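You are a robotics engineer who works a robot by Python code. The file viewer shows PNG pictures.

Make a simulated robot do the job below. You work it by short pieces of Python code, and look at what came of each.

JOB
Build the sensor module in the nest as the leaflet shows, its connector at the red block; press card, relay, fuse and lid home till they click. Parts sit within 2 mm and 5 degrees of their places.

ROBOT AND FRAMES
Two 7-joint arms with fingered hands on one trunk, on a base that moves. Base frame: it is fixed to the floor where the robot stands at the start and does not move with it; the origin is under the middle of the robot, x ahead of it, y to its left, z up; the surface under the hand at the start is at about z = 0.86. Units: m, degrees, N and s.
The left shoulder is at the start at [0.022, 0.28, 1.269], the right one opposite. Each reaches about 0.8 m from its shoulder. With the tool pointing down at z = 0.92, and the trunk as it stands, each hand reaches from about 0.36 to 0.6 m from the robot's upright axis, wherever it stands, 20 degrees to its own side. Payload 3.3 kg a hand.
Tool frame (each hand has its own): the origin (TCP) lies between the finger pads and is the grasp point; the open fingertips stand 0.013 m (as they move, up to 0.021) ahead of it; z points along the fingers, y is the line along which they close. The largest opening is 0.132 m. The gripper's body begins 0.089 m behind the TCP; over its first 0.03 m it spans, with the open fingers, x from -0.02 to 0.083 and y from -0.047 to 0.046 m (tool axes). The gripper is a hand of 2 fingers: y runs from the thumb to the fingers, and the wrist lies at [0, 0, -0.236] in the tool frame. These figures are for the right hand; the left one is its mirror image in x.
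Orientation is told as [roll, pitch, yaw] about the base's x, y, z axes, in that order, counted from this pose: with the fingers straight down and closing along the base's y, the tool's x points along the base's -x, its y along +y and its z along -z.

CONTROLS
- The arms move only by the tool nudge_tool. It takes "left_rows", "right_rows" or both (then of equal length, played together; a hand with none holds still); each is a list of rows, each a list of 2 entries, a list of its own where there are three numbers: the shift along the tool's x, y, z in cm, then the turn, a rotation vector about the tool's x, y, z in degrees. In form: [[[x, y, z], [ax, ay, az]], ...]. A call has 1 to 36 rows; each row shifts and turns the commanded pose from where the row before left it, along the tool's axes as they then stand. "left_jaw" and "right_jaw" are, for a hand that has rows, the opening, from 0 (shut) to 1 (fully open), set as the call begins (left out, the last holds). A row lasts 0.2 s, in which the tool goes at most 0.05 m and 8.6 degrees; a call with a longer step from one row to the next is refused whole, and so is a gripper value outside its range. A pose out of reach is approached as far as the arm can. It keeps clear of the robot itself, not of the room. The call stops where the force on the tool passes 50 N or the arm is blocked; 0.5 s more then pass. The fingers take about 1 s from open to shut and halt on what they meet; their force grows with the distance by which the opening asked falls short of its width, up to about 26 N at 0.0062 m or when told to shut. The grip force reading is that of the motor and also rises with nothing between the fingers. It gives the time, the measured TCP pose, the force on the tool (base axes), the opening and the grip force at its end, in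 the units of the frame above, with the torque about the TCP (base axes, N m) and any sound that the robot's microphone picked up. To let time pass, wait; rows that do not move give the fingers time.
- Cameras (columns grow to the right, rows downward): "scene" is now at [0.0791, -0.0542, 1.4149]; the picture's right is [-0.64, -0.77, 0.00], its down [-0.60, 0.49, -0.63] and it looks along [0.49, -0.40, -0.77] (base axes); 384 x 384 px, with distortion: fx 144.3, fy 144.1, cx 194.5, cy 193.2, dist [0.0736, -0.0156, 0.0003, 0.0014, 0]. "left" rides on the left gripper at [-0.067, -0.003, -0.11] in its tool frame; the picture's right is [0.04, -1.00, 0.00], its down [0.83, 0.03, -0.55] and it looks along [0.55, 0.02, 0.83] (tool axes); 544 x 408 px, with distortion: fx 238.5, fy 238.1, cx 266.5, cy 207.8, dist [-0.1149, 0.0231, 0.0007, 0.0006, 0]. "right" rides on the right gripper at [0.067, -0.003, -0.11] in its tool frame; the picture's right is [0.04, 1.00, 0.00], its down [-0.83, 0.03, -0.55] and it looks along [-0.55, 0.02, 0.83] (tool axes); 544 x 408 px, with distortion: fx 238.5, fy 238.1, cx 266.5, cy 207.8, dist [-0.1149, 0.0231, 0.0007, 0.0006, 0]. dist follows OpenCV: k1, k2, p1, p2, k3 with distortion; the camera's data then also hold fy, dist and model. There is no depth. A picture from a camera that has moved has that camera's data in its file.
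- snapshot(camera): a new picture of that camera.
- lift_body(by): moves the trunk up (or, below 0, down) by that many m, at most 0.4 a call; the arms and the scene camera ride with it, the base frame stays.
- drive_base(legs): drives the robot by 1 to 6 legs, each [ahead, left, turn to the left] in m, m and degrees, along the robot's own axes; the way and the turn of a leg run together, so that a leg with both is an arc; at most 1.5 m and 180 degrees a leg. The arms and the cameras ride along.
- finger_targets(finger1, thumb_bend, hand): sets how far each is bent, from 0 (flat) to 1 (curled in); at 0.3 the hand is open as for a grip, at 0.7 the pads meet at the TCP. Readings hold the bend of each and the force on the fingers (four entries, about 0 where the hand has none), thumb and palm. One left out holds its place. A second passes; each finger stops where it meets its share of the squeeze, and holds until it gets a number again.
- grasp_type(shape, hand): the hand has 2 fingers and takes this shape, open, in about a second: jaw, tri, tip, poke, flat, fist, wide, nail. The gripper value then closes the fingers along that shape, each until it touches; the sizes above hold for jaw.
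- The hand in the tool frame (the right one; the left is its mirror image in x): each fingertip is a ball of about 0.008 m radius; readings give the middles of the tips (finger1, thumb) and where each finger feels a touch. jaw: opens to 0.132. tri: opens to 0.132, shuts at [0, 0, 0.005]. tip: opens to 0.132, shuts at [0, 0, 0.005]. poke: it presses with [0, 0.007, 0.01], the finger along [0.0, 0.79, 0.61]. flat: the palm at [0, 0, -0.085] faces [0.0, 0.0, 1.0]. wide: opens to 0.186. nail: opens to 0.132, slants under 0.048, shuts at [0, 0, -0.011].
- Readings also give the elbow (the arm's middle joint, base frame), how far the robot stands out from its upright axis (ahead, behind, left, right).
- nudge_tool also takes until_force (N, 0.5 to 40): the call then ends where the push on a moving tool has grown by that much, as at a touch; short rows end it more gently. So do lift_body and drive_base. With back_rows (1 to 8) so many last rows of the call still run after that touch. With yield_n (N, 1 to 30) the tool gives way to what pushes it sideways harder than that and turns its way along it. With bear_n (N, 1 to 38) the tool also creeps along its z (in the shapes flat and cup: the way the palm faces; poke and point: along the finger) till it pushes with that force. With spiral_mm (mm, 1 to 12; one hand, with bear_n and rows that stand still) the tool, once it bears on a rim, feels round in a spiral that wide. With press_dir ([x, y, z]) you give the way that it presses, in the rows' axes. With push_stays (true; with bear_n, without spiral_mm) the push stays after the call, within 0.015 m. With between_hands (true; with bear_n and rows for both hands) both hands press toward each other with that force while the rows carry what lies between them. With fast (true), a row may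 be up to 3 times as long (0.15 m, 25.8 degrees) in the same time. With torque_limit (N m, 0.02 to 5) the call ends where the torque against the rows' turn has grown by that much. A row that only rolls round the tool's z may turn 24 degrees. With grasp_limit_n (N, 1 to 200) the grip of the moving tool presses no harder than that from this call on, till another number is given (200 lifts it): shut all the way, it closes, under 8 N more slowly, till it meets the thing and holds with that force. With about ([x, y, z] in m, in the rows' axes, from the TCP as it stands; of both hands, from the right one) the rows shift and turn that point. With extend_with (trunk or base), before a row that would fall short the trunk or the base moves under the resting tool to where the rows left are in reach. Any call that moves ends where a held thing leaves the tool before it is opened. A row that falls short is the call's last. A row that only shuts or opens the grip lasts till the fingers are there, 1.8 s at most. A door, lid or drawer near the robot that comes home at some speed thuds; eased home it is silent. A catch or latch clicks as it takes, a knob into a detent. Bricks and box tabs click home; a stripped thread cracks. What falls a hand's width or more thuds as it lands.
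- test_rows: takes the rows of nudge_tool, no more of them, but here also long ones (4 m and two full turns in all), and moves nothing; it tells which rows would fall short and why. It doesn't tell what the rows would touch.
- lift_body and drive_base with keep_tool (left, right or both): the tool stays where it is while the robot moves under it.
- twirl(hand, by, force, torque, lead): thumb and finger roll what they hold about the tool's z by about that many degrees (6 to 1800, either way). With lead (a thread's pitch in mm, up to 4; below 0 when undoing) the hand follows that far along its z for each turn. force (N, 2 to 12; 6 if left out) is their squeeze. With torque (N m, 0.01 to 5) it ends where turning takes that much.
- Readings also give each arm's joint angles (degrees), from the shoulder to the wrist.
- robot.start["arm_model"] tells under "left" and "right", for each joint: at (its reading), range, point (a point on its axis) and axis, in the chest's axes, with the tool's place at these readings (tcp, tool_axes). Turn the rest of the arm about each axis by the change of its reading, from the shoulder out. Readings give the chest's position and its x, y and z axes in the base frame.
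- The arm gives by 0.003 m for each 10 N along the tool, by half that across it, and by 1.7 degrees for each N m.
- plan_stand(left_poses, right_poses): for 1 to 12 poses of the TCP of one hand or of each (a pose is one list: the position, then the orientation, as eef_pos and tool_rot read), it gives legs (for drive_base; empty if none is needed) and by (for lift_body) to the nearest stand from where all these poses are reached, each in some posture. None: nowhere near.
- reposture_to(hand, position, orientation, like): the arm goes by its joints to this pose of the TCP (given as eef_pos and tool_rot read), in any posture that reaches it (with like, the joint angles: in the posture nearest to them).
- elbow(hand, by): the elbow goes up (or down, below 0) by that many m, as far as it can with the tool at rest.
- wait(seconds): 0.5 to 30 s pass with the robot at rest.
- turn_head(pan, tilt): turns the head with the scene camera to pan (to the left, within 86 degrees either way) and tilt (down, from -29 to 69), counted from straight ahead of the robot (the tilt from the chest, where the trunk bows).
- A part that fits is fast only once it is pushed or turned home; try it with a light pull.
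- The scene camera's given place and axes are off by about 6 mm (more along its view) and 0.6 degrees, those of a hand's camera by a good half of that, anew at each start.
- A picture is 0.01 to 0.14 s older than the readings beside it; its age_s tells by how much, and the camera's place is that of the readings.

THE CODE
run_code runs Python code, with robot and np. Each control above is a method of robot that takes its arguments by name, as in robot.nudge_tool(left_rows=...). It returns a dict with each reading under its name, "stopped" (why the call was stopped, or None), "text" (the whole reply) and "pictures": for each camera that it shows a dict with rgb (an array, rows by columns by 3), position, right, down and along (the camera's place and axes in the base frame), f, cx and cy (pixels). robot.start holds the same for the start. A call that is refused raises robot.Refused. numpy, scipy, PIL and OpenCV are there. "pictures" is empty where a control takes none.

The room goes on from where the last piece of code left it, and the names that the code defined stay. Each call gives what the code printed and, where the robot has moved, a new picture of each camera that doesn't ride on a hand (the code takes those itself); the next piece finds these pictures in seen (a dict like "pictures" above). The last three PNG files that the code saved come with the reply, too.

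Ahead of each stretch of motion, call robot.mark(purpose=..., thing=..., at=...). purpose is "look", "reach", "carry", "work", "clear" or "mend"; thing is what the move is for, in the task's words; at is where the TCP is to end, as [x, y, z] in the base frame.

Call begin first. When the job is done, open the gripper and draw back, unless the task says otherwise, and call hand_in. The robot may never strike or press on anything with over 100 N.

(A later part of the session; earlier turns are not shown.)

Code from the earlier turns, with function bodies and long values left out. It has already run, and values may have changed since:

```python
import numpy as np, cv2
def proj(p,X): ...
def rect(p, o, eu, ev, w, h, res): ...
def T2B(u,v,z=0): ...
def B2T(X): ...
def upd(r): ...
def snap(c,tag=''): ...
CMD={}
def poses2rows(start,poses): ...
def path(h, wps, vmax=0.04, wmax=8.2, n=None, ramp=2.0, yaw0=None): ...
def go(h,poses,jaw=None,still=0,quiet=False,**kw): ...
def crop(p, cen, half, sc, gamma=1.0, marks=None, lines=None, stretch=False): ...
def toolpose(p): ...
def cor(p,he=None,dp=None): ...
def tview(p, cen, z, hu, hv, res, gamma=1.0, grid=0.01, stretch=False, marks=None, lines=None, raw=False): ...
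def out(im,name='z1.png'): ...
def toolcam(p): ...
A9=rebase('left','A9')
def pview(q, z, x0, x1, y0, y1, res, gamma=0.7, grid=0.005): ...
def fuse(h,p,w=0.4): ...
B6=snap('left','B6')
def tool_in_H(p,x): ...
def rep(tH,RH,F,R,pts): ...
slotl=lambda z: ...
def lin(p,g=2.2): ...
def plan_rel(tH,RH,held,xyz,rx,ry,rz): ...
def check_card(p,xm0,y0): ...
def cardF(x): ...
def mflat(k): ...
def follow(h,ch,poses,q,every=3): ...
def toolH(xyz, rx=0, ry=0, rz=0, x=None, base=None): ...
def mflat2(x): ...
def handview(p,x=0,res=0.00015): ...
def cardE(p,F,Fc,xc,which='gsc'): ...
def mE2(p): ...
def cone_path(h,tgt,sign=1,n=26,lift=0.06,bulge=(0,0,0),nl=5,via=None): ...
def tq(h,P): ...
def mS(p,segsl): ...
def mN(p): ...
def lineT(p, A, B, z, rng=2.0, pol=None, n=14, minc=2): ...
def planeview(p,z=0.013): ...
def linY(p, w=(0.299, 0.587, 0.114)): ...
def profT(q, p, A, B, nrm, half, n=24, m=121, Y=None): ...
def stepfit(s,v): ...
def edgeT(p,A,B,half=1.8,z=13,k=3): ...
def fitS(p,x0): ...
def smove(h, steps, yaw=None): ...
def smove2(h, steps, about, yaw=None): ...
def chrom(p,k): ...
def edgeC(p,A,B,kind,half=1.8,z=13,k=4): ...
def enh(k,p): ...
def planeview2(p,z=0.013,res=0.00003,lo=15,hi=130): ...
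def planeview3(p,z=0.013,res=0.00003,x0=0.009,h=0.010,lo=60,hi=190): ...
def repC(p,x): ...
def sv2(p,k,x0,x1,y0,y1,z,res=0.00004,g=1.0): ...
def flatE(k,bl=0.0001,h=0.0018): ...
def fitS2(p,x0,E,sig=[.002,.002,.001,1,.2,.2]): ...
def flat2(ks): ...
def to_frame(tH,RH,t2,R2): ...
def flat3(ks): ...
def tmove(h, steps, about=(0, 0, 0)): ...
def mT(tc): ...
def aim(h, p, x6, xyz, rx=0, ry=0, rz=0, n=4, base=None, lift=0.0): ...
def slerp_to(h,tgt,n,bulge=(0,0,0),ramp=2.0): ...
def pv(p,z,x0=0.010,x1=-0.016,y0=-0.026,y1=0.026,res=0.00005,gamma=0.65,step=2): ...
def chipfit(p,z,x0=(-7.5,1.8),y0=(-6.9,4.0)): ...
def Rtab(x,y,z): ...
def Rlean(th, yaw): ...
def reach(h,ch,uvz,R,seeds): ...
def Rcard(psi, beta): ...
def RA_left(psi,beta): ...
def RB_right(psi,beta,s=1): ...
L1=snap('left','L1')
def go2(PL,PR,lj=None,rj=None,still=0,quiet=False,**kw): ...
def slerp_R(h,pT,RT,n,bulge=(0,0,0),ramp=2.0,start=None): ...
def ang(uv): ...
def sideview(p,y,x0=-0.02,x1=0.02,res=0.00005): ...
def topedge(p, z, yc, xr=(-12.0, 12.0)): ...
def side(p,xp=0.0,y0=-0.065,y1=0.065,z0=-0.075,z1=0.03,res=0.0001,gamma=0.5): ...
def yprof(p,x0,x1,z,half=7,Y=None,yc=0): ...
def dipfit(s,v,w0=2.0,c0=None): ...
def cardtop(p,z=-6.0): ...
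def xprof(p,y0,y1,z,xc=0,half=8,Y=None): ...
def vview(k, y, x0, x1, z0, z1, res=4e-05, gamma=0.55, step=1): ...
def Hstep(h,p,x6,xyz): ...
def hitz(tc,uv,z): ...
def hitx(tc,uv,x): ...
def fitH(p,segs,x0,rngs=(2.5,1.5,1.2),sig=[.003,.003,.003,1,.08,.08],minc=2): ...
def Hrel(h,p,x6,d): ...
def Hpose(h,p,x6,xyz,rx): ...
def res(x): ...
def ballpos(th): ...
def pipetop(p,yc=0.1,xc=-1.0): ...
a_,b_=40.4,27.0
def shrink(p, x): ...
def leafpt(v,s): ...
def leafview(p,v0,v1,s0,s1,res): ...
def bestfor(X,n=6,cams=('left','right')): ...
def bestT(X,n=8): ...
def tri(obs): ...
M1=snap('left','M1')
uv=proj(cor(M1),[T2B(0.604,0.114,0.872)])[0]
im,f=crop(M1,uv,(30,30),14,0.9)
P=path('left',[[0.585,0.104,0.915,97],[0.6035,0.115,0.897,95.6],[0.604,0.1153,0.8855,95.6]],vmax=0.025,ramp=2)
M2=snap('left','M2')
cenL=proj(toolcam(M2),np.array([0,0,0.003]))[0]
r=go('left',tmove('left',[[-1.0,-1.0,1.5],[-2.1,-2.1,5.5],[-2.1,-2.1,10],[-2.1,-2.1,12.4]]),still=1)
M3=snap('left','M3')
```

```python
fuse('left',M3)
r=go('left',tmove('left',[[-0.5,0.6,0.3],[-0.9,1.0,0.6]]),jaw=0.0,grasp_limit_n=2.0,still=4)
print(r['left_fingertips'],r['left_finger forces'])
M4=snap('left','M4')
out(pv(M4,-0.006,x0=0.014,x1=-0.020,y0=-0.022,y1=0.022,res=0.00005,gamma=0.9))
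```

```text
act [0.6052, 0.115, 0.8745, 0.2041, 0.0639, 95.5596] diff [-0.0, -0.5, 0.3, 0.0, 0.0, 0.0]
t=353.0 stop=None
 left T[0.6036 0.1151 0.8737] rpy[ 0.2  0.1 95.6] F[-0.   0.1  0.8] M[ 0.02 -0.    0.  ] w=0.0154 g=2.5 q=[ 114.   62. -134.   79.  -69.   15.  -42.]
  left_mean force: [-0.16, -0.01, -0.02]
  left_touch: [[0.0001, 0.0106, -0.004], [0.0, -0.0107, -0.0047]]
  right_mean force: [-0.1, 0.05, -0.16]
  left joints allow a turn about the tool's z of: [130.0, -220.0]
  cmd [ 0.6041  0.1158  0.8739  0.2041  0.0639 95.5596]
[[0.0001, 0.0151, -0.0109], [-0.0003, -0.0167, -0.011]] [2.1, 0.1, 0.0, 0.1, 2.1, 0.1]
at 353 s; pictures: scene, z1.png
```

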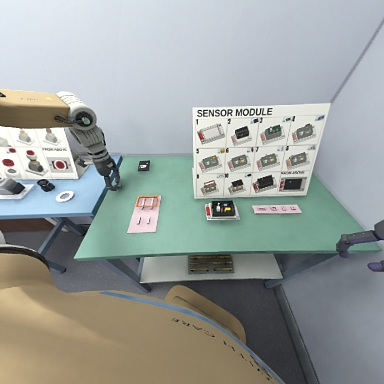

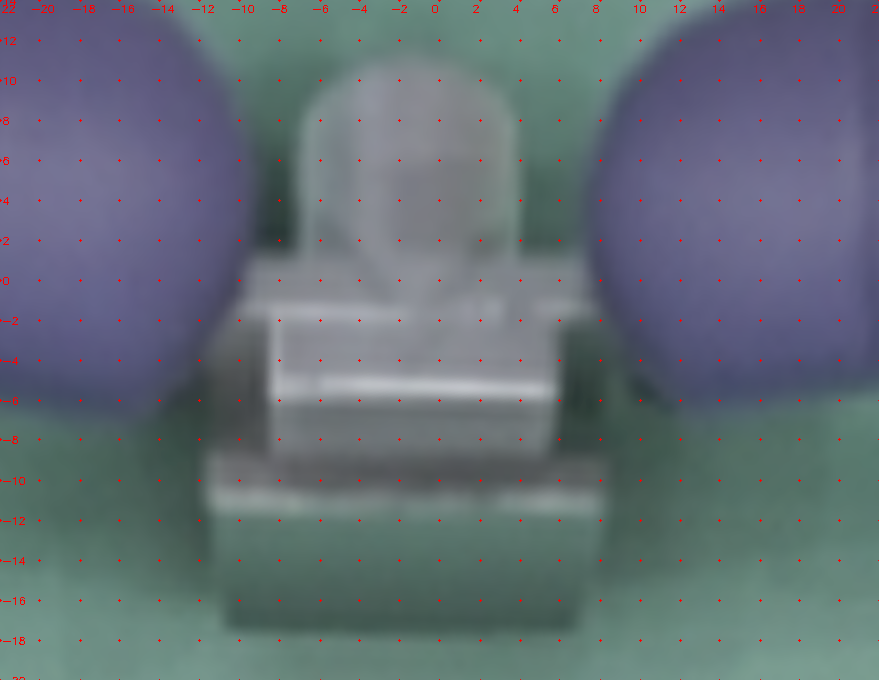

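```python
robot.mark(purpose='carry',thing='connector',at=list(T2B(0.4558,-0.2909,0.903)))
r=go('left',tmove('left',[[0,0,-1],[0,0,-3],[0,0,-6],[0,0,-9]]),still=1)
print(r['left_fingertips'],r['left_finger forces'])
M5=snap('left','M5')
out(np.hstack([pv(p,-0.0055,x0=0.014,x1=-0.020,y0=-0.016,y1=0.014,res=0.00005,gamma=0.9) for p in (M4,M5)]))
P=path('left',[[0.595,0.105,0.915,88],[0.52,-0.02,0.945,25],[0.462,-0.20,0.948,-55],[0.4558,-0.284,0.937,-87],[0.4558,-0.2909,0.9265,-89.7]],vmax=0.025,wmax=7.5,ramp=3)
print(len(P));print(robot.test_rows(left_rows=poses2rows(CMD['left'],P))['text'][:600])
```

```text
t=354.3 stop=None
 left T[0.6047 0.1153 0.8824] rpy[ 0.2  0.1 95.6] F[ 0.   0.  -0.1] M[-0.01  0.02 -0.02] w=0.0153 g=1.8 q=[ 116.   62. -134.   79.  -71.   15.  -42.]
  left_touch: [[0.0006, 0.0096, -0.0038], [0.0003, -0.0109, -0.0034]]
  left joints allow a turn about the tool's z of: [130.0, -220.0]
  cmd [ 0.6041  0.1158  0.8829  0.2041  0.0639 95.5596]
[[0.0001, 0.0151, -0.0109], [-0.0003, -0.0167, -0.011]] [2.1, 0.0, 0.0, 0.0, 1.9, 0.0]
29
every row is in reach
left fingertips at the last pose, as now bent (base frame): [[0.377, -0.407, 0.936], [0.347, -0.399, 0.936]]
at 354 s; pictures: scene, z1.png
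```

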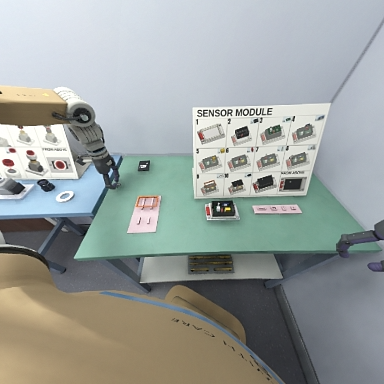

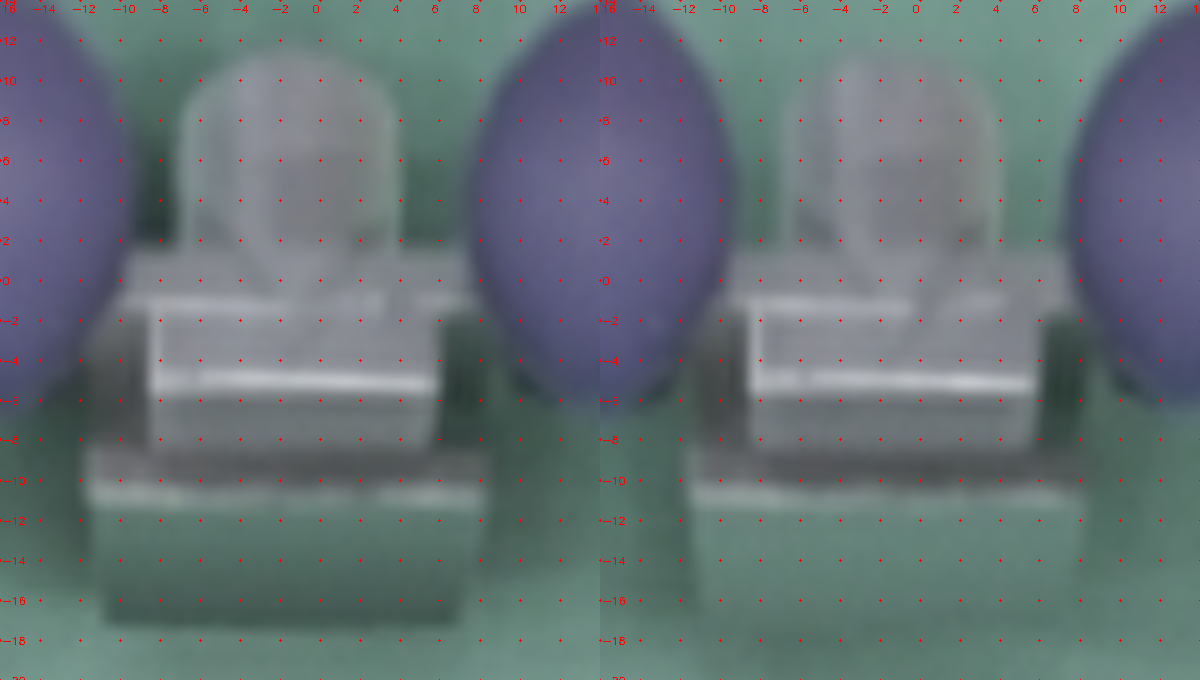

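```python
r=go('left',P,still=1)
print(r['left_fingertips'],r['left_finger forces'])
M6=snap('left','M6')
out(crop(M6,cenL+[0,-45],(110,110),4.5,0.7)[0],'z2.png')
out(np.hstack([pv(p,-0.0055,x0=0.014,x1=-0.028,y0=-0.016,y1=0.014,res=0.00005,gamma=0.8) for p in (M5,M6)]))
```

```text
t=361.3 stop=None
 left T[ 0.4577 -0.2922  0.9248] rpy[  0.2  -0.2 -89.7] F[ 0.1  0.  -0.9] M[-0.   -0.03 -0.03] w=0.0153 g=1.7 q=[ 116.    2. -125.   85.  -58.   26. -159.]
  left_touch: [[0.0005, 0.0106, -0.0045], [0.0004, -0.0111, -0.004]]
  left joints allow a turn about the tool's z of: [20.0, -340.0]
  cmd [  0.4558  -0.2909   0.9265   0.       0.     -89.7   ]
[[0.0001, 0.0151, -0.0109], [-0.0003, -0.0167, -0.011]] [1.9, 0.0, 0.0, 0.1, 1.9, 0.0]
at 361 s; pictures: scene, z2.png, z1.png
```

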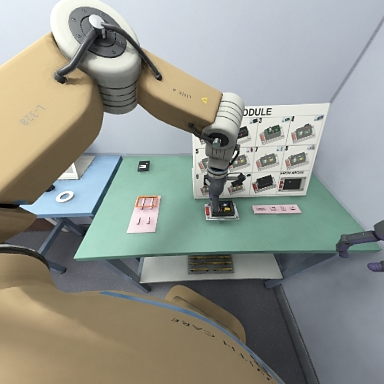

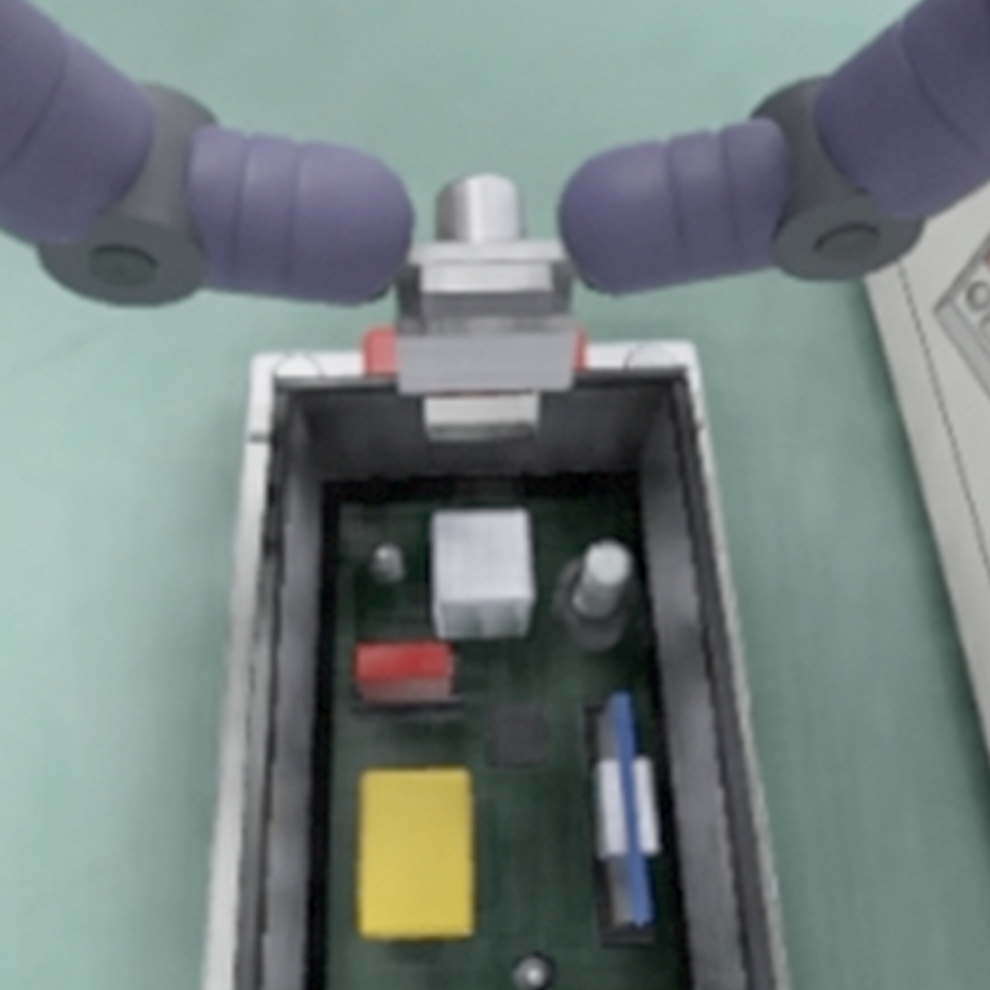

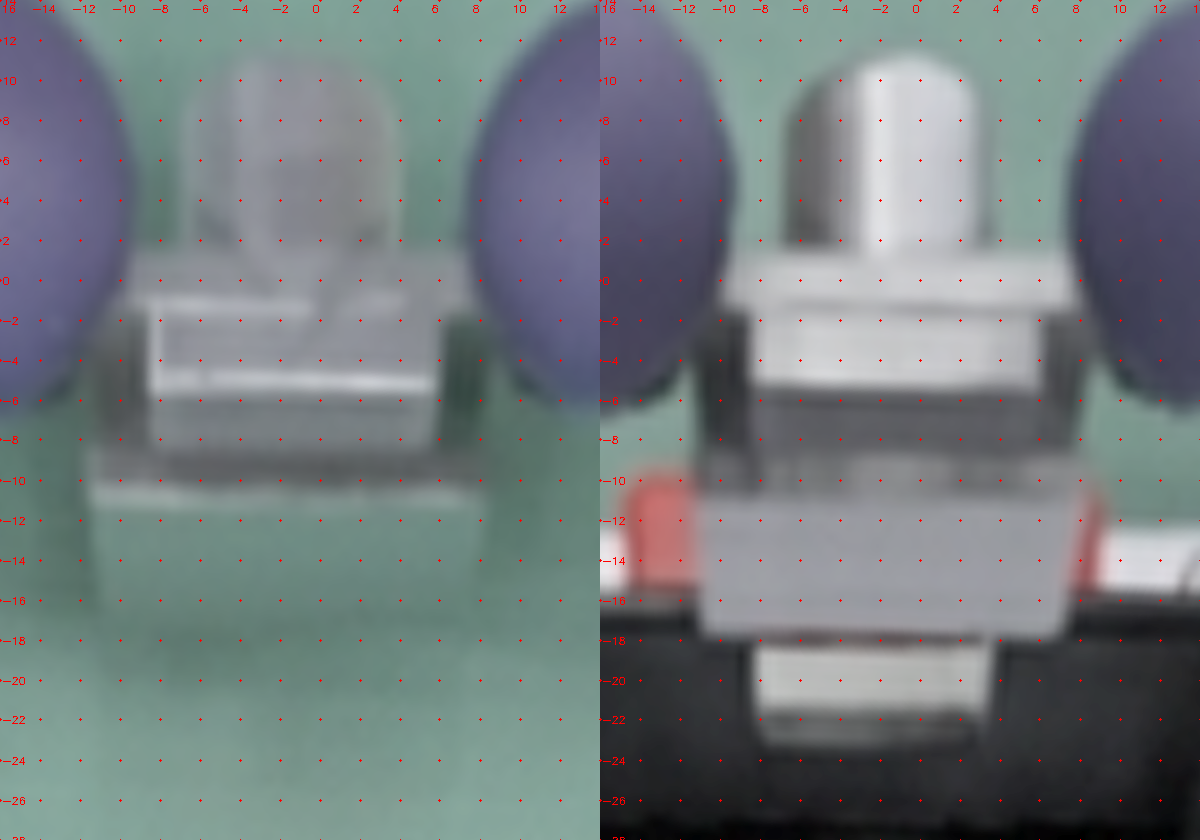

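```python
segsC=[([a_,b_,0],[-32,b_,0]),([a_,-b_,0],[-32,-b_,0]),([a_,b_,0],[a_,14,0]),([a_,-14,0],[a_,-b_,0])]
x,k,m=fitH(M6,segsC,[0.4558,-0.3338,0.9058,90.3],rngs=(4,2.5,1.5,1.0),sig=[.003,.003,.003,1,.003,.003]);xM6=x
tH,RH=tool_in_H(M6,x);print(tH*1000,RH.round(3))
L=[proj(cor(M6),np.linspace(e[1],e[2],8)) for e in m(x)]
out(crop(M6,cenL+[0,-90],(85,100),5.5,0.7,lines=L)[0],'z2.png')
im=rect(k,[0.0379,0.014,0.006],[0,-1,0],[0,0,-1],0.028,0.026,0.00004).copy();im=(255*(im/255.)**0.6).astype(np.uint8)
for yy in range(-14,15,2):
    cv2.putText(im,str(yy),(int((14-yy)/0.04)-6,12),0,0.4,(255,0,0),1)
    for zz in range(-20,7,2): cv2.drawMarker(im,(int((14-yy)/0.04),int((6-zz)/0.04)),(255,0,0),cv2.MARKER_CROSS,4,1)
for zz in range(-20,7,2): cv2.putText(im,str(zz),(2,int((6-zz)/0.04)+4),0,0.4,(255,0,0),1)
out(im)
```

```text
fit u=0.4575(0.0000) v=-0.3340(0.0001) z=0.9067(0.0002) yaw=90.2105(0.0941) roll=-0.0000(0.0060) pitch=0.0001(0.0060) medres 0.09 n=92
[43.94092622 -1.63250449 16.93970393] [[ 1.     0.004 -0.   ]
 [ 0.004 -1.    -0.005]
 [-0.     0.005 -1.   ]]
at 361 s; pictures: z2.png, z1.png
```

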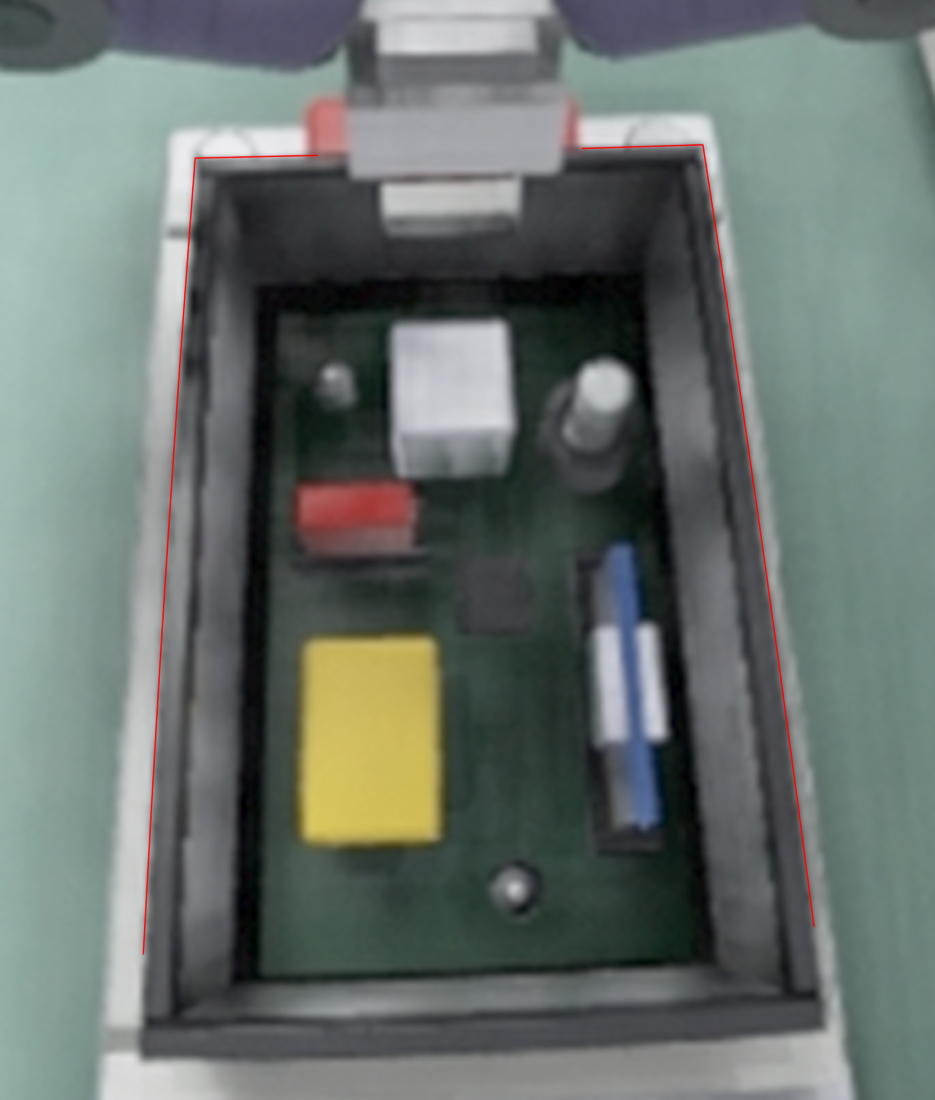

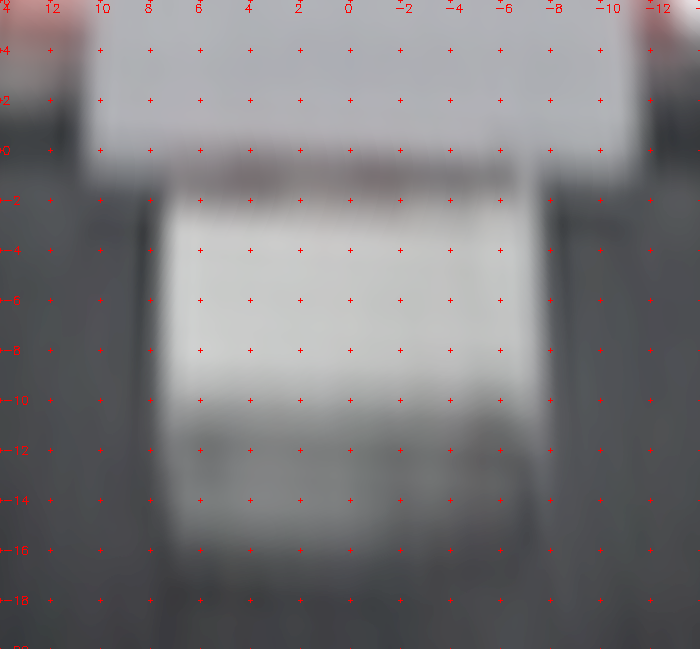

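```python
fuse('left',M6,w=0.15)
r=go('left',[Hrel('left',M6,xM6,d) for d in ([-0.5,0.1,-0.6],[-1.0,0.2,-1.6],[-1.0,0.2,-2.3])],still=1)
M7=snap('left','M7')
segsC=[([a_,b_,0],[-a_,b_,0]),([a_,-b_,0],[-a_,-b_,0]),([a_,b_,0],[a_,14,0]),([a_,-14,0],[a_,-b_,0]),([-a_,b_,0],[-a_,-b_,0])]
def wallview(k,X=0.0379):
    im=rect(k,[X,0.016,0.008],[0,-1,0],[0,0,-1],0.032,0.026,0.00005).copy();im=(255*(im/255.)**0.55).astype(np.uint8)
    for yy in range(-16,17,2):
        cv2.putText(im,str(yy),(int((16-yy)/0.05)-6,12),0,0.4,(255,0,0),1)
        for zz in range(-18,9,2): cv2.drawMarker(im,(int((16-yy)/0.05),int((8-zz)/0.05)),(255,0,0),cv2.MARKER_CROSS,4,1)
    for zz in range(-18,9,2): cv2.putText(im,str(zz),(2,int((8-zz)/0.05)+4),0,0.4,(255,0,0),1)
    return im
ims=[]
for p in (M6,M7):
    x,k,m=fitH(p,segsC,xM6,rngs=(2.5,1.5,1.0),sig=[.003,.003,.003,1,.003,.003]);print(tool_in_H(p,x)[0]*1000);ims.append(wallview(k))
xM7=x;kM7=k
out(np.hstack(ims))
```

```text
act [0.458, -0.2911, 0.9246, 0.2021, -0.0956, -89.6411] diff [2.2, -0.2, -1.9, 0.2, -0.1, 0.1]
t=362.3 stop=None
 left T[ 0.4581 -0.2919  0.9218] rpy[  0.2  -0.2 -89.6] F[-0.3  1.  -0.8] M[ 0.    0.   -0.01] w=0.0153 g=2.0 q=[ 115.    2. -125.   85.  -58.   26. -159.]
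  left_touch: [[-0.0007, 0.0104, -0.0038], [-0.0001, -0.0112, -0.0036]]
  left joints allow a turn about the tool's z of: [20.0, -340.0]
  cmd [  0.4578  -0.2921   0.9223   0.2021  -0.0956 -89.6411]
fit u=0.4575(0.0000) v=-0.3332(0.0000) z=0.9065(0.0002) yaw=90.2071(0.0774) roll=0.0000(0.0060) pitch=0.0002(0.0060) medres 0.11 n=127
[43.14051402 -1.60289694 17.23382728]
fit u=0.4570(0.0000) v=-0.3333(0.0001) z=0.9072(0.0002) yaw=90.2023(0.0821) roll=0.0000(0.0060) pitch=0.0001(0.0060) medres 0.10 n=93
[43.22722848 -2.30150046 14.85198582]
at 362 s; pictures: scene, z1.png
```

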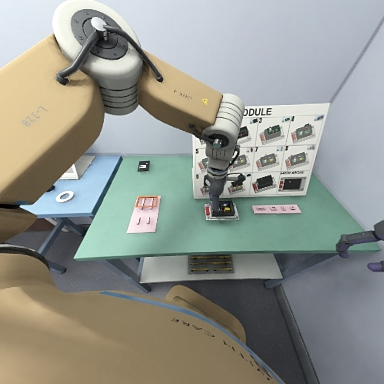

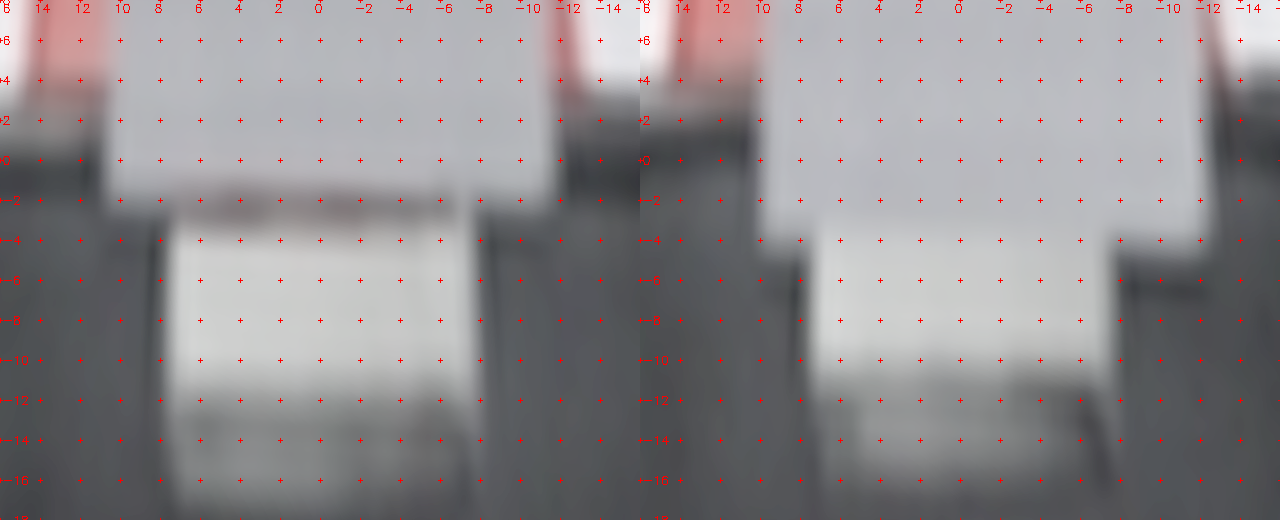

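```python
fuse('left',M7,w=0.6)
r=go('left',[Hrel('left',M7,xM7,d) for d in ([-0.2,0.6,-0.1],[-0.3,1.0,-0.6],[-0.3,1.0,-2.0],[-0.3,1.0,-3.4])],still=1,until_force=2.5)
print(r['left_fingertips'],r['left_finger forces'])
M8=snap('left','M8')
segsC=[([a_,b_,0],[-32,b_,0]),([a_,-b_,0],[-32,-b_,0]),([a_,b_,0],[a_,14,0]),([a_,-14,0],[a_,-b_,0])]
x,k,m=fitH(M8,segsC,xM7,rngs=(3,2,1.5,1.0),sig=[.003,.003,.003,1,.003,.003]);print(tool_in_H(M8,x)[0]*1000);xM8=x
out(wallview(k))
out(np.hstack([pv(p,-0.0055,x0=0.006,x1=-0.024,y0=-0.016,y1=0.014,res=0.00005,gamma=0.7) for p in (M7,M8)]),'z2.png')
```

```text
act [0.4581, -0.2916, 0.9221, 0.2163, -0.1006, -89.6145] diff [0.3, 0.4, -0.1, 0.0, -0.0, 0.0]
t=363.5 stop=None
 left T[ 0.457  -0.2939  0.9184] rpy[  0.2  -0.2 -89.6] F[-0.9 -0.1 -0.1] M[0.02 0.01 0.02] w=0.0153 g=2.8 q=[ 115.    2. -125.   85.  -58.   26. -159.]
  left_touch: [[-0.0005, 0.0105, -0.0038], [-0.0001, -0.0114, -0.0042]]
  left joints allow a turn about the tool's z of: [20.0, -340.0]
  cmd [  0.4571  -0.2919   0.9188   0.2163  -0.1006 -89.6145]
[[0.0001, 0.0151, -0.0109], [-0.0003, -0.0167, -0.011]] [1.9, 0.0, 0.0, 0.0, 1.9, 0.1]
fit u=0.4567(0.0000) v=-0.3336(0.0002) z=0.9083(0.0002) yaw=90.1896(0.0993) roll=-0.0000(0.0060) pitch=0.0001(0.0060) medres 0.14 n=91
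[42.21644643 -1.28474368 11.81615762]
at 364 s; pictures: scene, z1.png, z2.png
```

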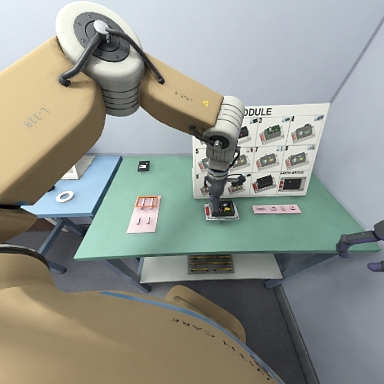

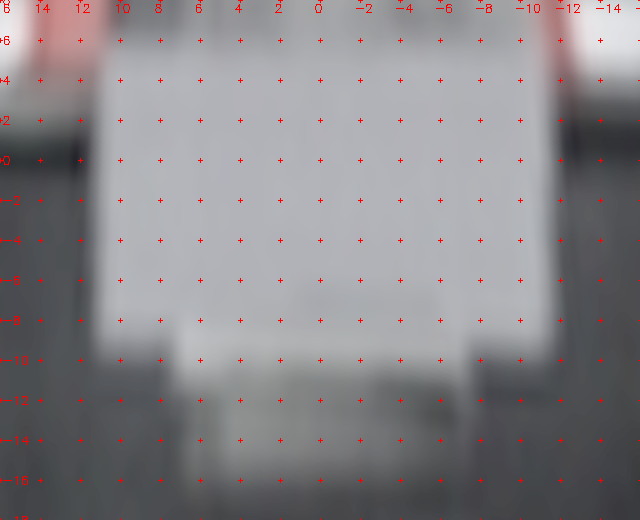

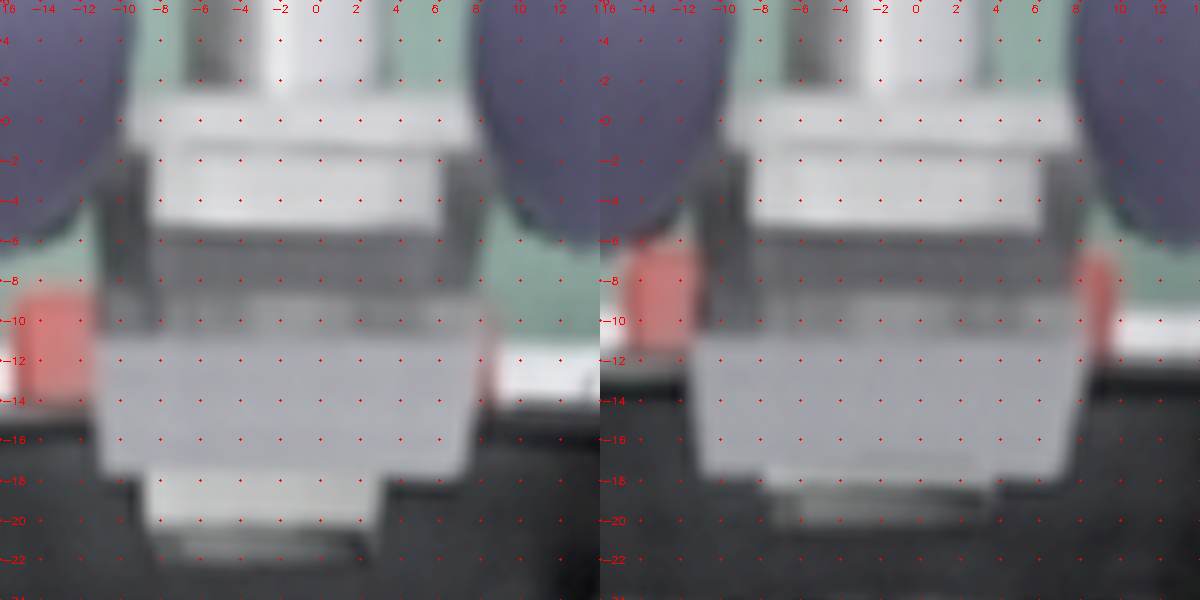

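```python
fuse('left',M8,w=0.6)
r=go('left',[Hrel('left',M8,xM8,d) for d in ([0.1,0,-1.2],[0.3,0,-3],[0.3,0,-6],[0.3,0,-9],[0.3,0,-12],[0.3,0,-13.5])],still=1,until_force=2.5)
print(r['left_fingertips'],r['left_finger forces'])
M9=snap('left','M9')
segsD=[([30,b_,0],[-25,b_,0]),([30,-b_,0],[-25,-b_,0])]
out(crop(M9,cenL+[0,-25],(85,60),6,0.7)[0])
out(np.hstack([pv(p,-0.0055,x0=0.006,x1=-0.024,y0=-0.016,y1=0.014,res=0.00005,gamma=0.7) for p in (M8,M9)]),'z2.png')
```

```text
act [0.4572, -0.2922, 0.9189, 0.2082, -0.1414, -89.6007] diff [0.1, -0.3, 0.2, -0.0, -0.0, 0.0]
t=365.2 stop=None
 left T[ 0.4563 -0.2934  0.9051] rpy[  0.2  -0.2 -89.7] F[ 0.1  0.3 -0.4] M[-0.03 -0.01  0.  ] w=0.0154 g=2.0 q=[ 113.    2. -126.   84.  -57.   24. -159.]
  left_touch: [[0.0006, 0.0098, -0.0041], [-0.0001, -0.0107, -0.0038]]
  left joints allow a turn about the tool's z of: [20.0, -340.0]
  cmd [  0.4572  -0.2919   0.9054   0.2082  -0.1414 -89.6007]
[[0.0001, 0.0151, -0.0109], [-0.0003, -0.0167, -0.011]] [2.3, 0.0, 0.0, 0.0, 1.8, 0.1]
at 365 s; pictures: scene, z1.png, z2.png
```

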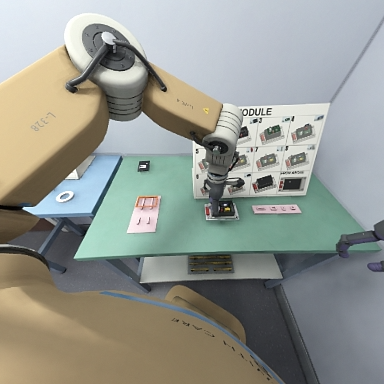

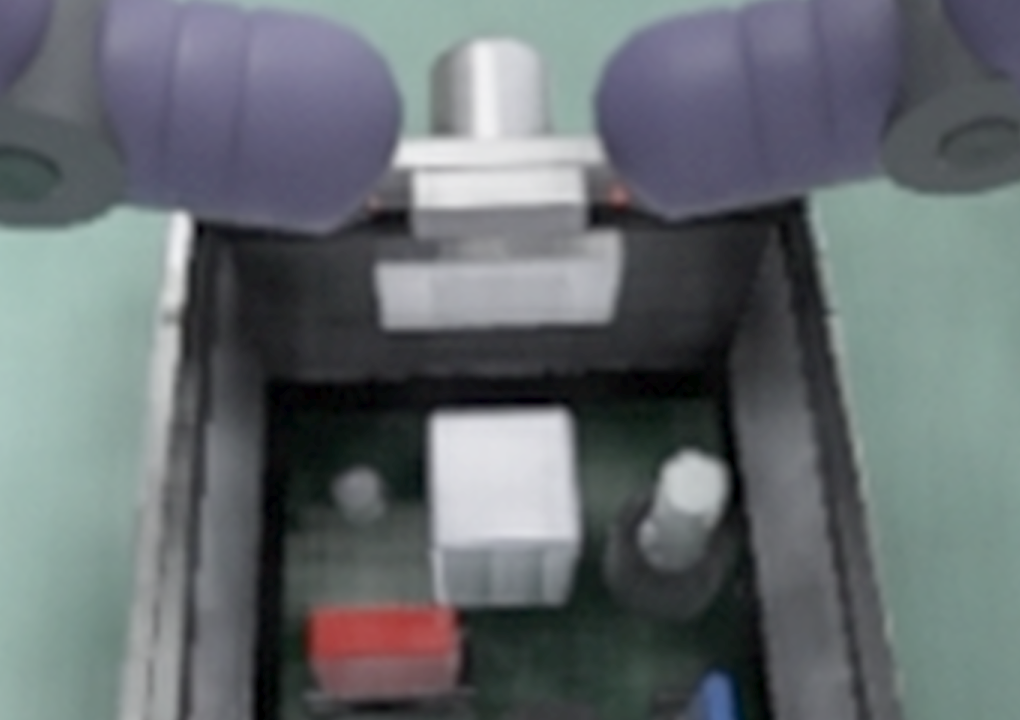

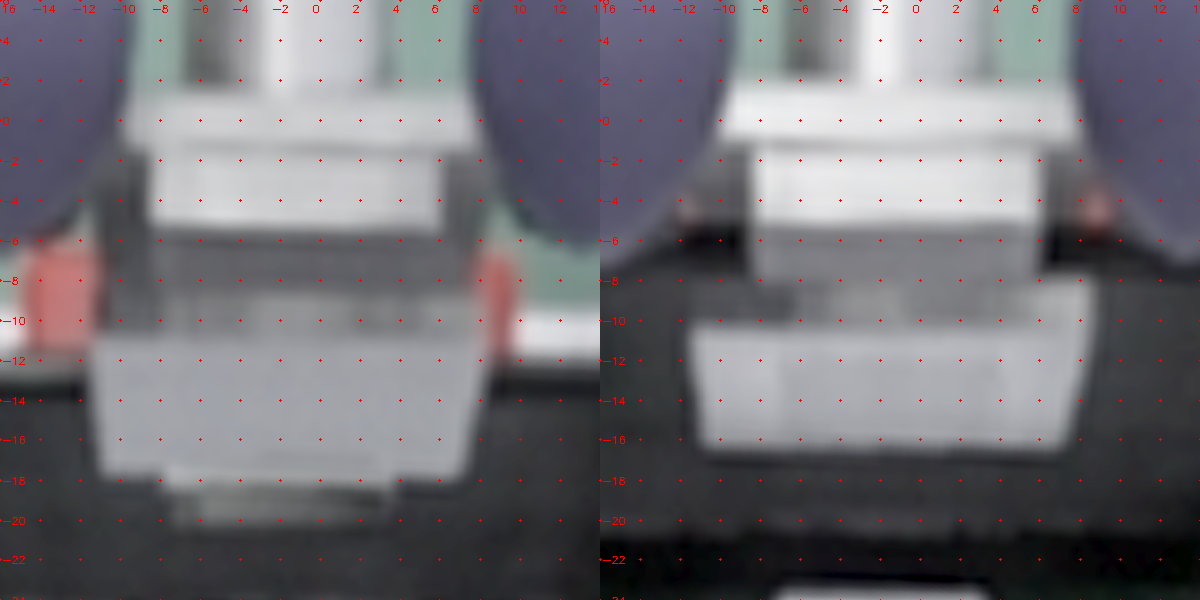

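```python
r=go('left',tmove('left',[[0.5,0,0.7],[0.9,0,1.5],[0.9,0,1.9]]),until_force=2.5)
robot.mark(purpose='clear',thing='connector',at=list(T2B(0.4572,-0.291,0.925)))
r=go('left',tmove('left',[[0,0,0],[0,0,-0.3],[0,0,-2],[0,0,-8],[0,0,-16],[0,0,-21]]),jaw=0.17,grasp_limit_n=200)
M10=snap('left','M10')
x,k,m=fitH(M10,segsC,xM6,rngs=(3,2,1.5,1.0),sig=[.003,.003,.003,1,.003,.003]);print(tool_in_H(M10,x)[0]*1000);xM10=x
out(crop(M10,cenL+[0,-40],(85,60),6,0.7)[0])
out(pview(k,0.0,0.028,0.058,-0.018,0.018,0.00005,0.7,0.002),'z2.png')
```

```text
t=366.0 stop=None
 left T[ 0.4554 -0.2923  0.9041] rpy[  0.2  -0.3 -89.7] F[ 0.4 -0.3  0.4] M[-0.02 -0.01 -0.02] w=0.0153 g=1.9 q=[ 113.    2. -126.   85.  -57.   24. -159.]
  left_touch: [[-0.0001, 0.0096, -0.0044], [-0.0003, -0.0112, -0.0038]]
  left joints allow a turn about the tool's z of: [20.0, -340.0]
  cmd [  0.4572  -0.291    0.9035   0.2082  -0.1414 -89.6007]
t=368.2 stop=None
 left T[ 0.4566 -0.2918  0.9254] rpy[  0.2  -0.3 -89.7] F[-0.1 -0.2  0.7] M[-0.02 -0.01 -0.01] w=0.0213 g=0.1 q=[ 116.    2. -124.   85.  -58.   26. -159.]
  left joints allow a turn about the tool's z of: [20.0, -340.0]
  cmd [  0.4572  -0.291    0.9245   0.2082  -0.1414 -89.6007]
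fit u=0.4570(0.0000) v=-0.3327(0.0001) z=0.9034(0.0002) yaw=90.7070(0.0985) roll=-0.0000(0.0060) pitch=0.0000(0.0060) medres 0.07 n=89
[40.36595416 -0.23243685 22.74240648]
at 368 s; pictures: scene, z1.png, z2.png
```

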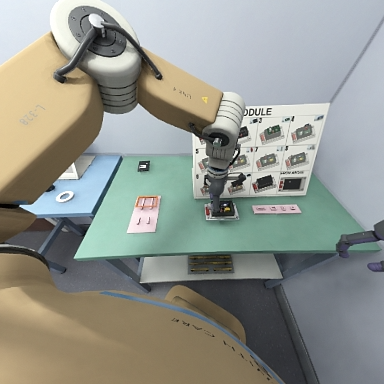

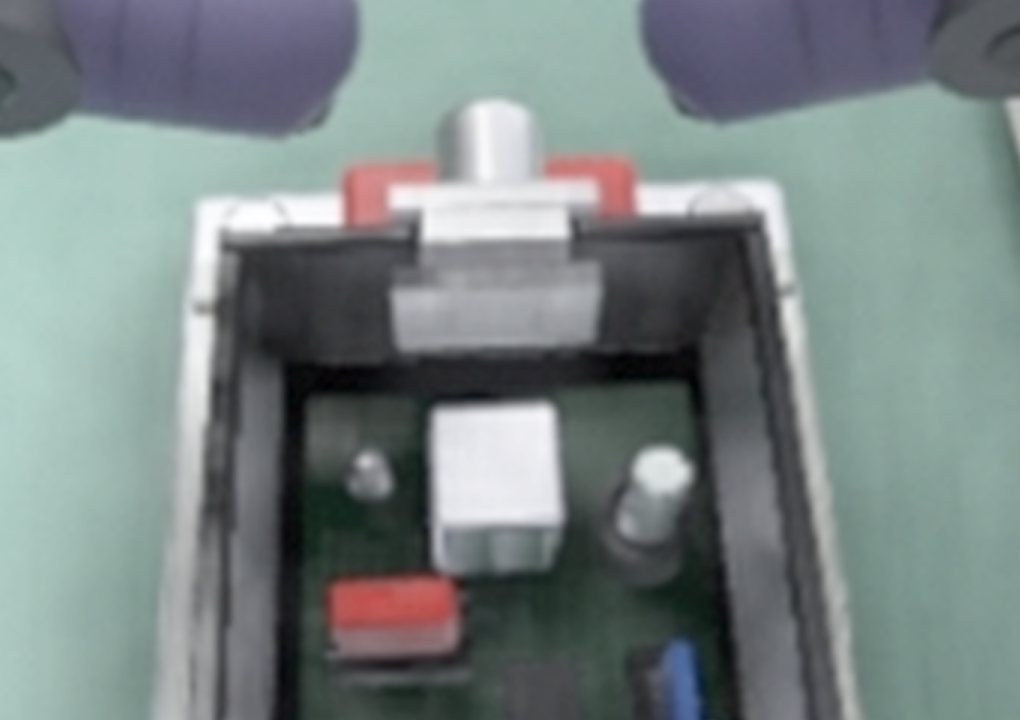

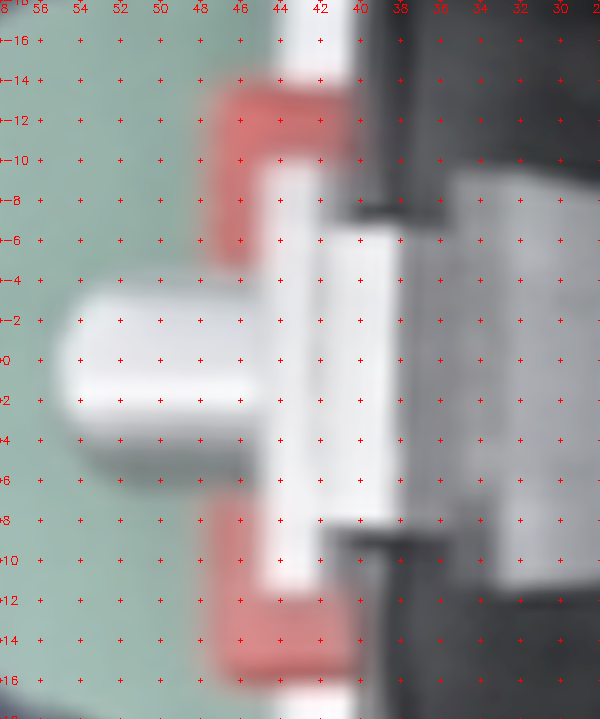

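```python
segsE=[([a_,b_,0],[25,b_,0]),([-5,b_,0],[-a_,b_,0]),([a_,-b_,0],[-a_,-b_,0]),([a_,b_,0],[a_,17,0]),([a_,-15,0],[a_,-b_,0]),([-a_,b_,0],[-a_,-b_,0])]
x,k,m=fitH(M10,segsE,[0.4558,-0.3335,0.9063,90.3],rngs=(2,1.5,1.0),sig=[.003,.003,.003,1,.003,.003]);print(tool_in_H(M10,x)[0]*1000);xM10=x
L=[proj(cor(M10),np.linspace(e[1],e[2],8)) for e in m(x)]
out(crop(M10,cenL+[0,-90],(85,100),5.5,0.7,lines=L)[0],'z2.png')
print(k['position']*1000)
def edges_along_x(k,p,y0,y1,x0,x1):
    s,v=profT(k,p,np.array([(x0+x1)/2,y0,0])/1000,np.array([(x0+x1)/2,y1,0])/1000,[1,0,0],(x1-x0)/2000,m=int((x1-x0)*10)+1)
    s=s*1000+(x0+x1)/2;v=v**(1/2.2)*255;g=np.gradient(v,s);i=[j for j in range(1,len(s)-1) if abs(g[j])>=abs(g[j-1]) and abs(g[j])>abs(g[j+1]) and abs(g[j])>6]
    return [(round(s[j],1),round(g[j])) for j in i]
print('mid',edges_along_x(k,M10,-3,3,22,48))
print('side',edges_along_x(k,M10,8.5,9.5,22,48),edges_along_x(k,M10,-9.5,-8.5,22,48))
print('wall',edges_along_x(k,M10,17,22,33,44),edges_along_x(k,M10,-22,-17,33,44))
```

```text
fit u=0.4559(0.0000) v=-0.3353(0.0002) z=0.9081(0.0002) yaw=90.6657(0.0873) roll=-0.0000(0.0060) pitch=0.0001(0.0060) medres 0.08 n=86
[42.88969341 -1.38995734 18.03187145]
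[-25.52800831   4.18892035 124.38107969]
mid [(np.float64(25.8), 36), (np.float64(27.0), 113), (np.float64(28.1), -9), (np.float64(29.4), 8), (np.float64(32.9), -27), (np.float64(35.2), -17), (np.float64(38.4), 138), (np.float64(39.6), -9), (np.float64(41.6), -24), (np.float64(42.6), 34), (np.float64(44.2), -22), (np.float64(45.4), 8)]
code308:8: RuntimeWarning: invalid value encountered in power
  s=s*1000+(x0+x1)/2;v=v**(1/2.2)*255;g=np.gradient(v,s);i=[j for j in range(1,len(s)-1) if abs(g[j])>=abs(g[j-1]) and abs(g[j])>abs(g[j+1]) and abs(g[j])>6]
side [(np.float64(22.4), -18), (np.float64(25.6), 26), (np.float64(26.8), 73), (np.float64(29.0), 10), (np.float64(31.1), 17), (np.float64(33.3), -70), (np.float64(35.7), -26), (np.float64(37.9), -14), (np.float64(38.7), 80), (np.float64(39.9), -14), (np.float64(41.1), 41), (np.float64(42.1), 115), (np.float64(44.8), -80), (np.float64(46.2), -11), (np.float64(47.3), 15)] [(np.float64(22.9), -31), (np.float64(27.4), 46), (np.float64(29.9), 19), (np.float64(31.5), 15), (np.float64(33.2), -23), (np.float64(35.7), -52), (np.float64(37.8), -16), (np.float64(38.8), 42), (np.float64(40.9), 43), (np.float64(42.1), 79), (np.float64(44.9), -64), (np.float64(47.1), 15)]
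wall [(np.float64(37.3), -6), (np.float64(38.9), 69), (np.float64(40.4), 146), (np.float64(42.0), -9)] [(np.float64(37.5), -13), (np.float64(38.9), 49), (np.float64(40.3), 142), (np.float64(42.3), 8)]
at 368 s; pictures: z2.png
```

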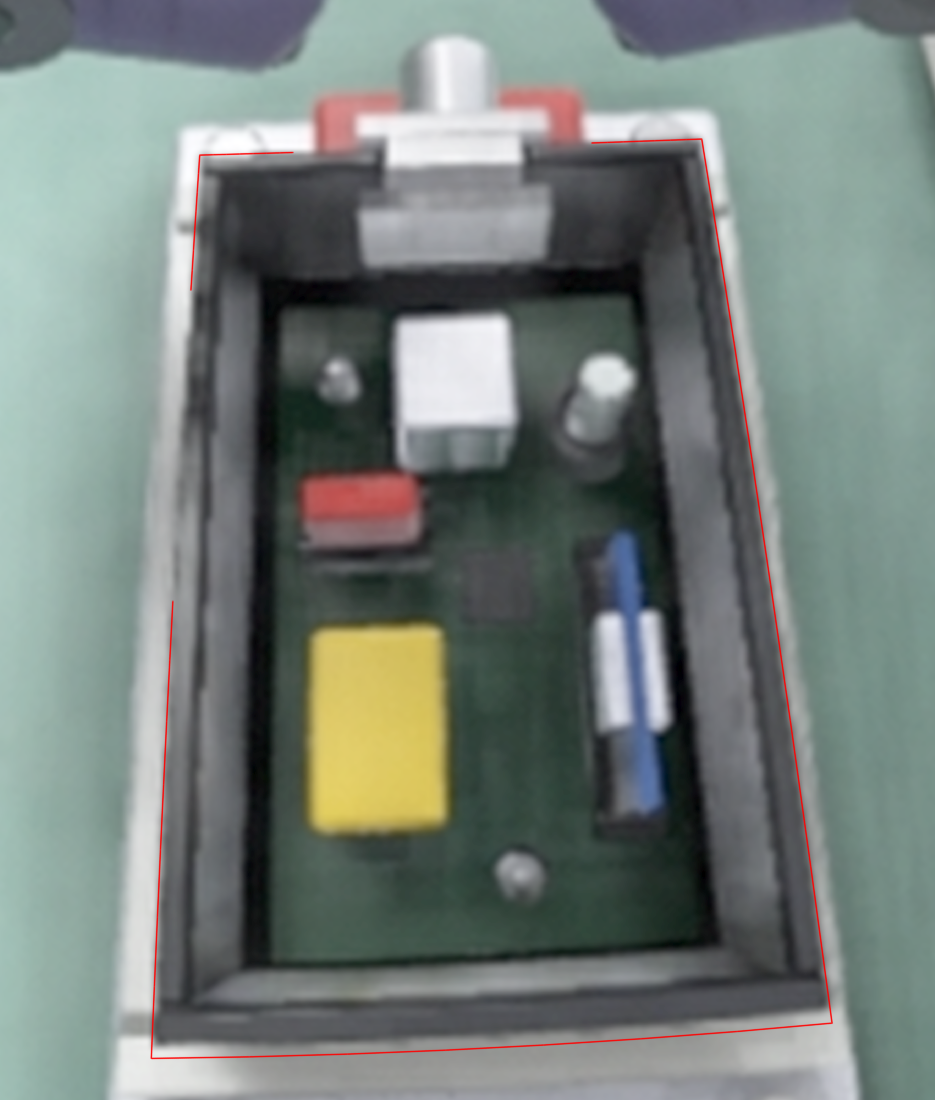

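```python
X=T2B(0.517,-0.031,0.873)
for b in bestT(X,10): print(b)
ims=[]
for p in (L1,B6,A9,M1):
    uv=proj(cor(p),[X])[0];d=np.linalg.norm(cor(p)['position']-X);hw=int(0.062/d*238)
    im=crop(p,uv,(hw,int(hw*0.75)),4,0.9)[0];im=cv2.resize(im,(640,480),interpolation=cv2.INTER_CUBIC);ims.append(im)
out(np.vstack([np.hstack(ims[:2]),np.hstack(ims[2:])]))
out(np.vstack([np.hstack([tview(p,(0.517,-0.031),0.875,0.04,0.052,0.00017,0.9,0.01) for p in pp]) for pp in ((L1,B6),(A9,M1))]),'z2.png')
```

```text
(0.168, 17, 'B4', [248.0, 290.0], [0.42, -0.01, 1.01])
(0.169, 18, 'B5', [248.0, 290.0], [0.42, -0.01, 1.01])
(0.195, 15, 'B3', [245.0, 273.0], [0.37, -0.02, 1.0])
(0.195, 16, 'B3b', [245.0, 273.0], [0.37, -0.02, 1.0])
(0.196, 14, 'B2', [249.0, 272.0], [0.37, -0.02, 1.0])
(0.197, 13, 'B1', [249.0, 273.0], [0.37, -0.02, 1.0])
(0.205, 25, 'CL', [206.0, 213.0], [0.4, -0.04, 1.04])
(0.206, 105, 'L1', [207.0, 210.0], [0.4, -0.04, 1.04])
(0.208, 12, 'A9', [360.0, 153.0], [0.44, 0.03, 1.05])
(0.209, 19, 'B6', [263.0, 237.0], [0.39, -0.02, 1.04])
at 368 s; pictures: z1.png, z2.png
```

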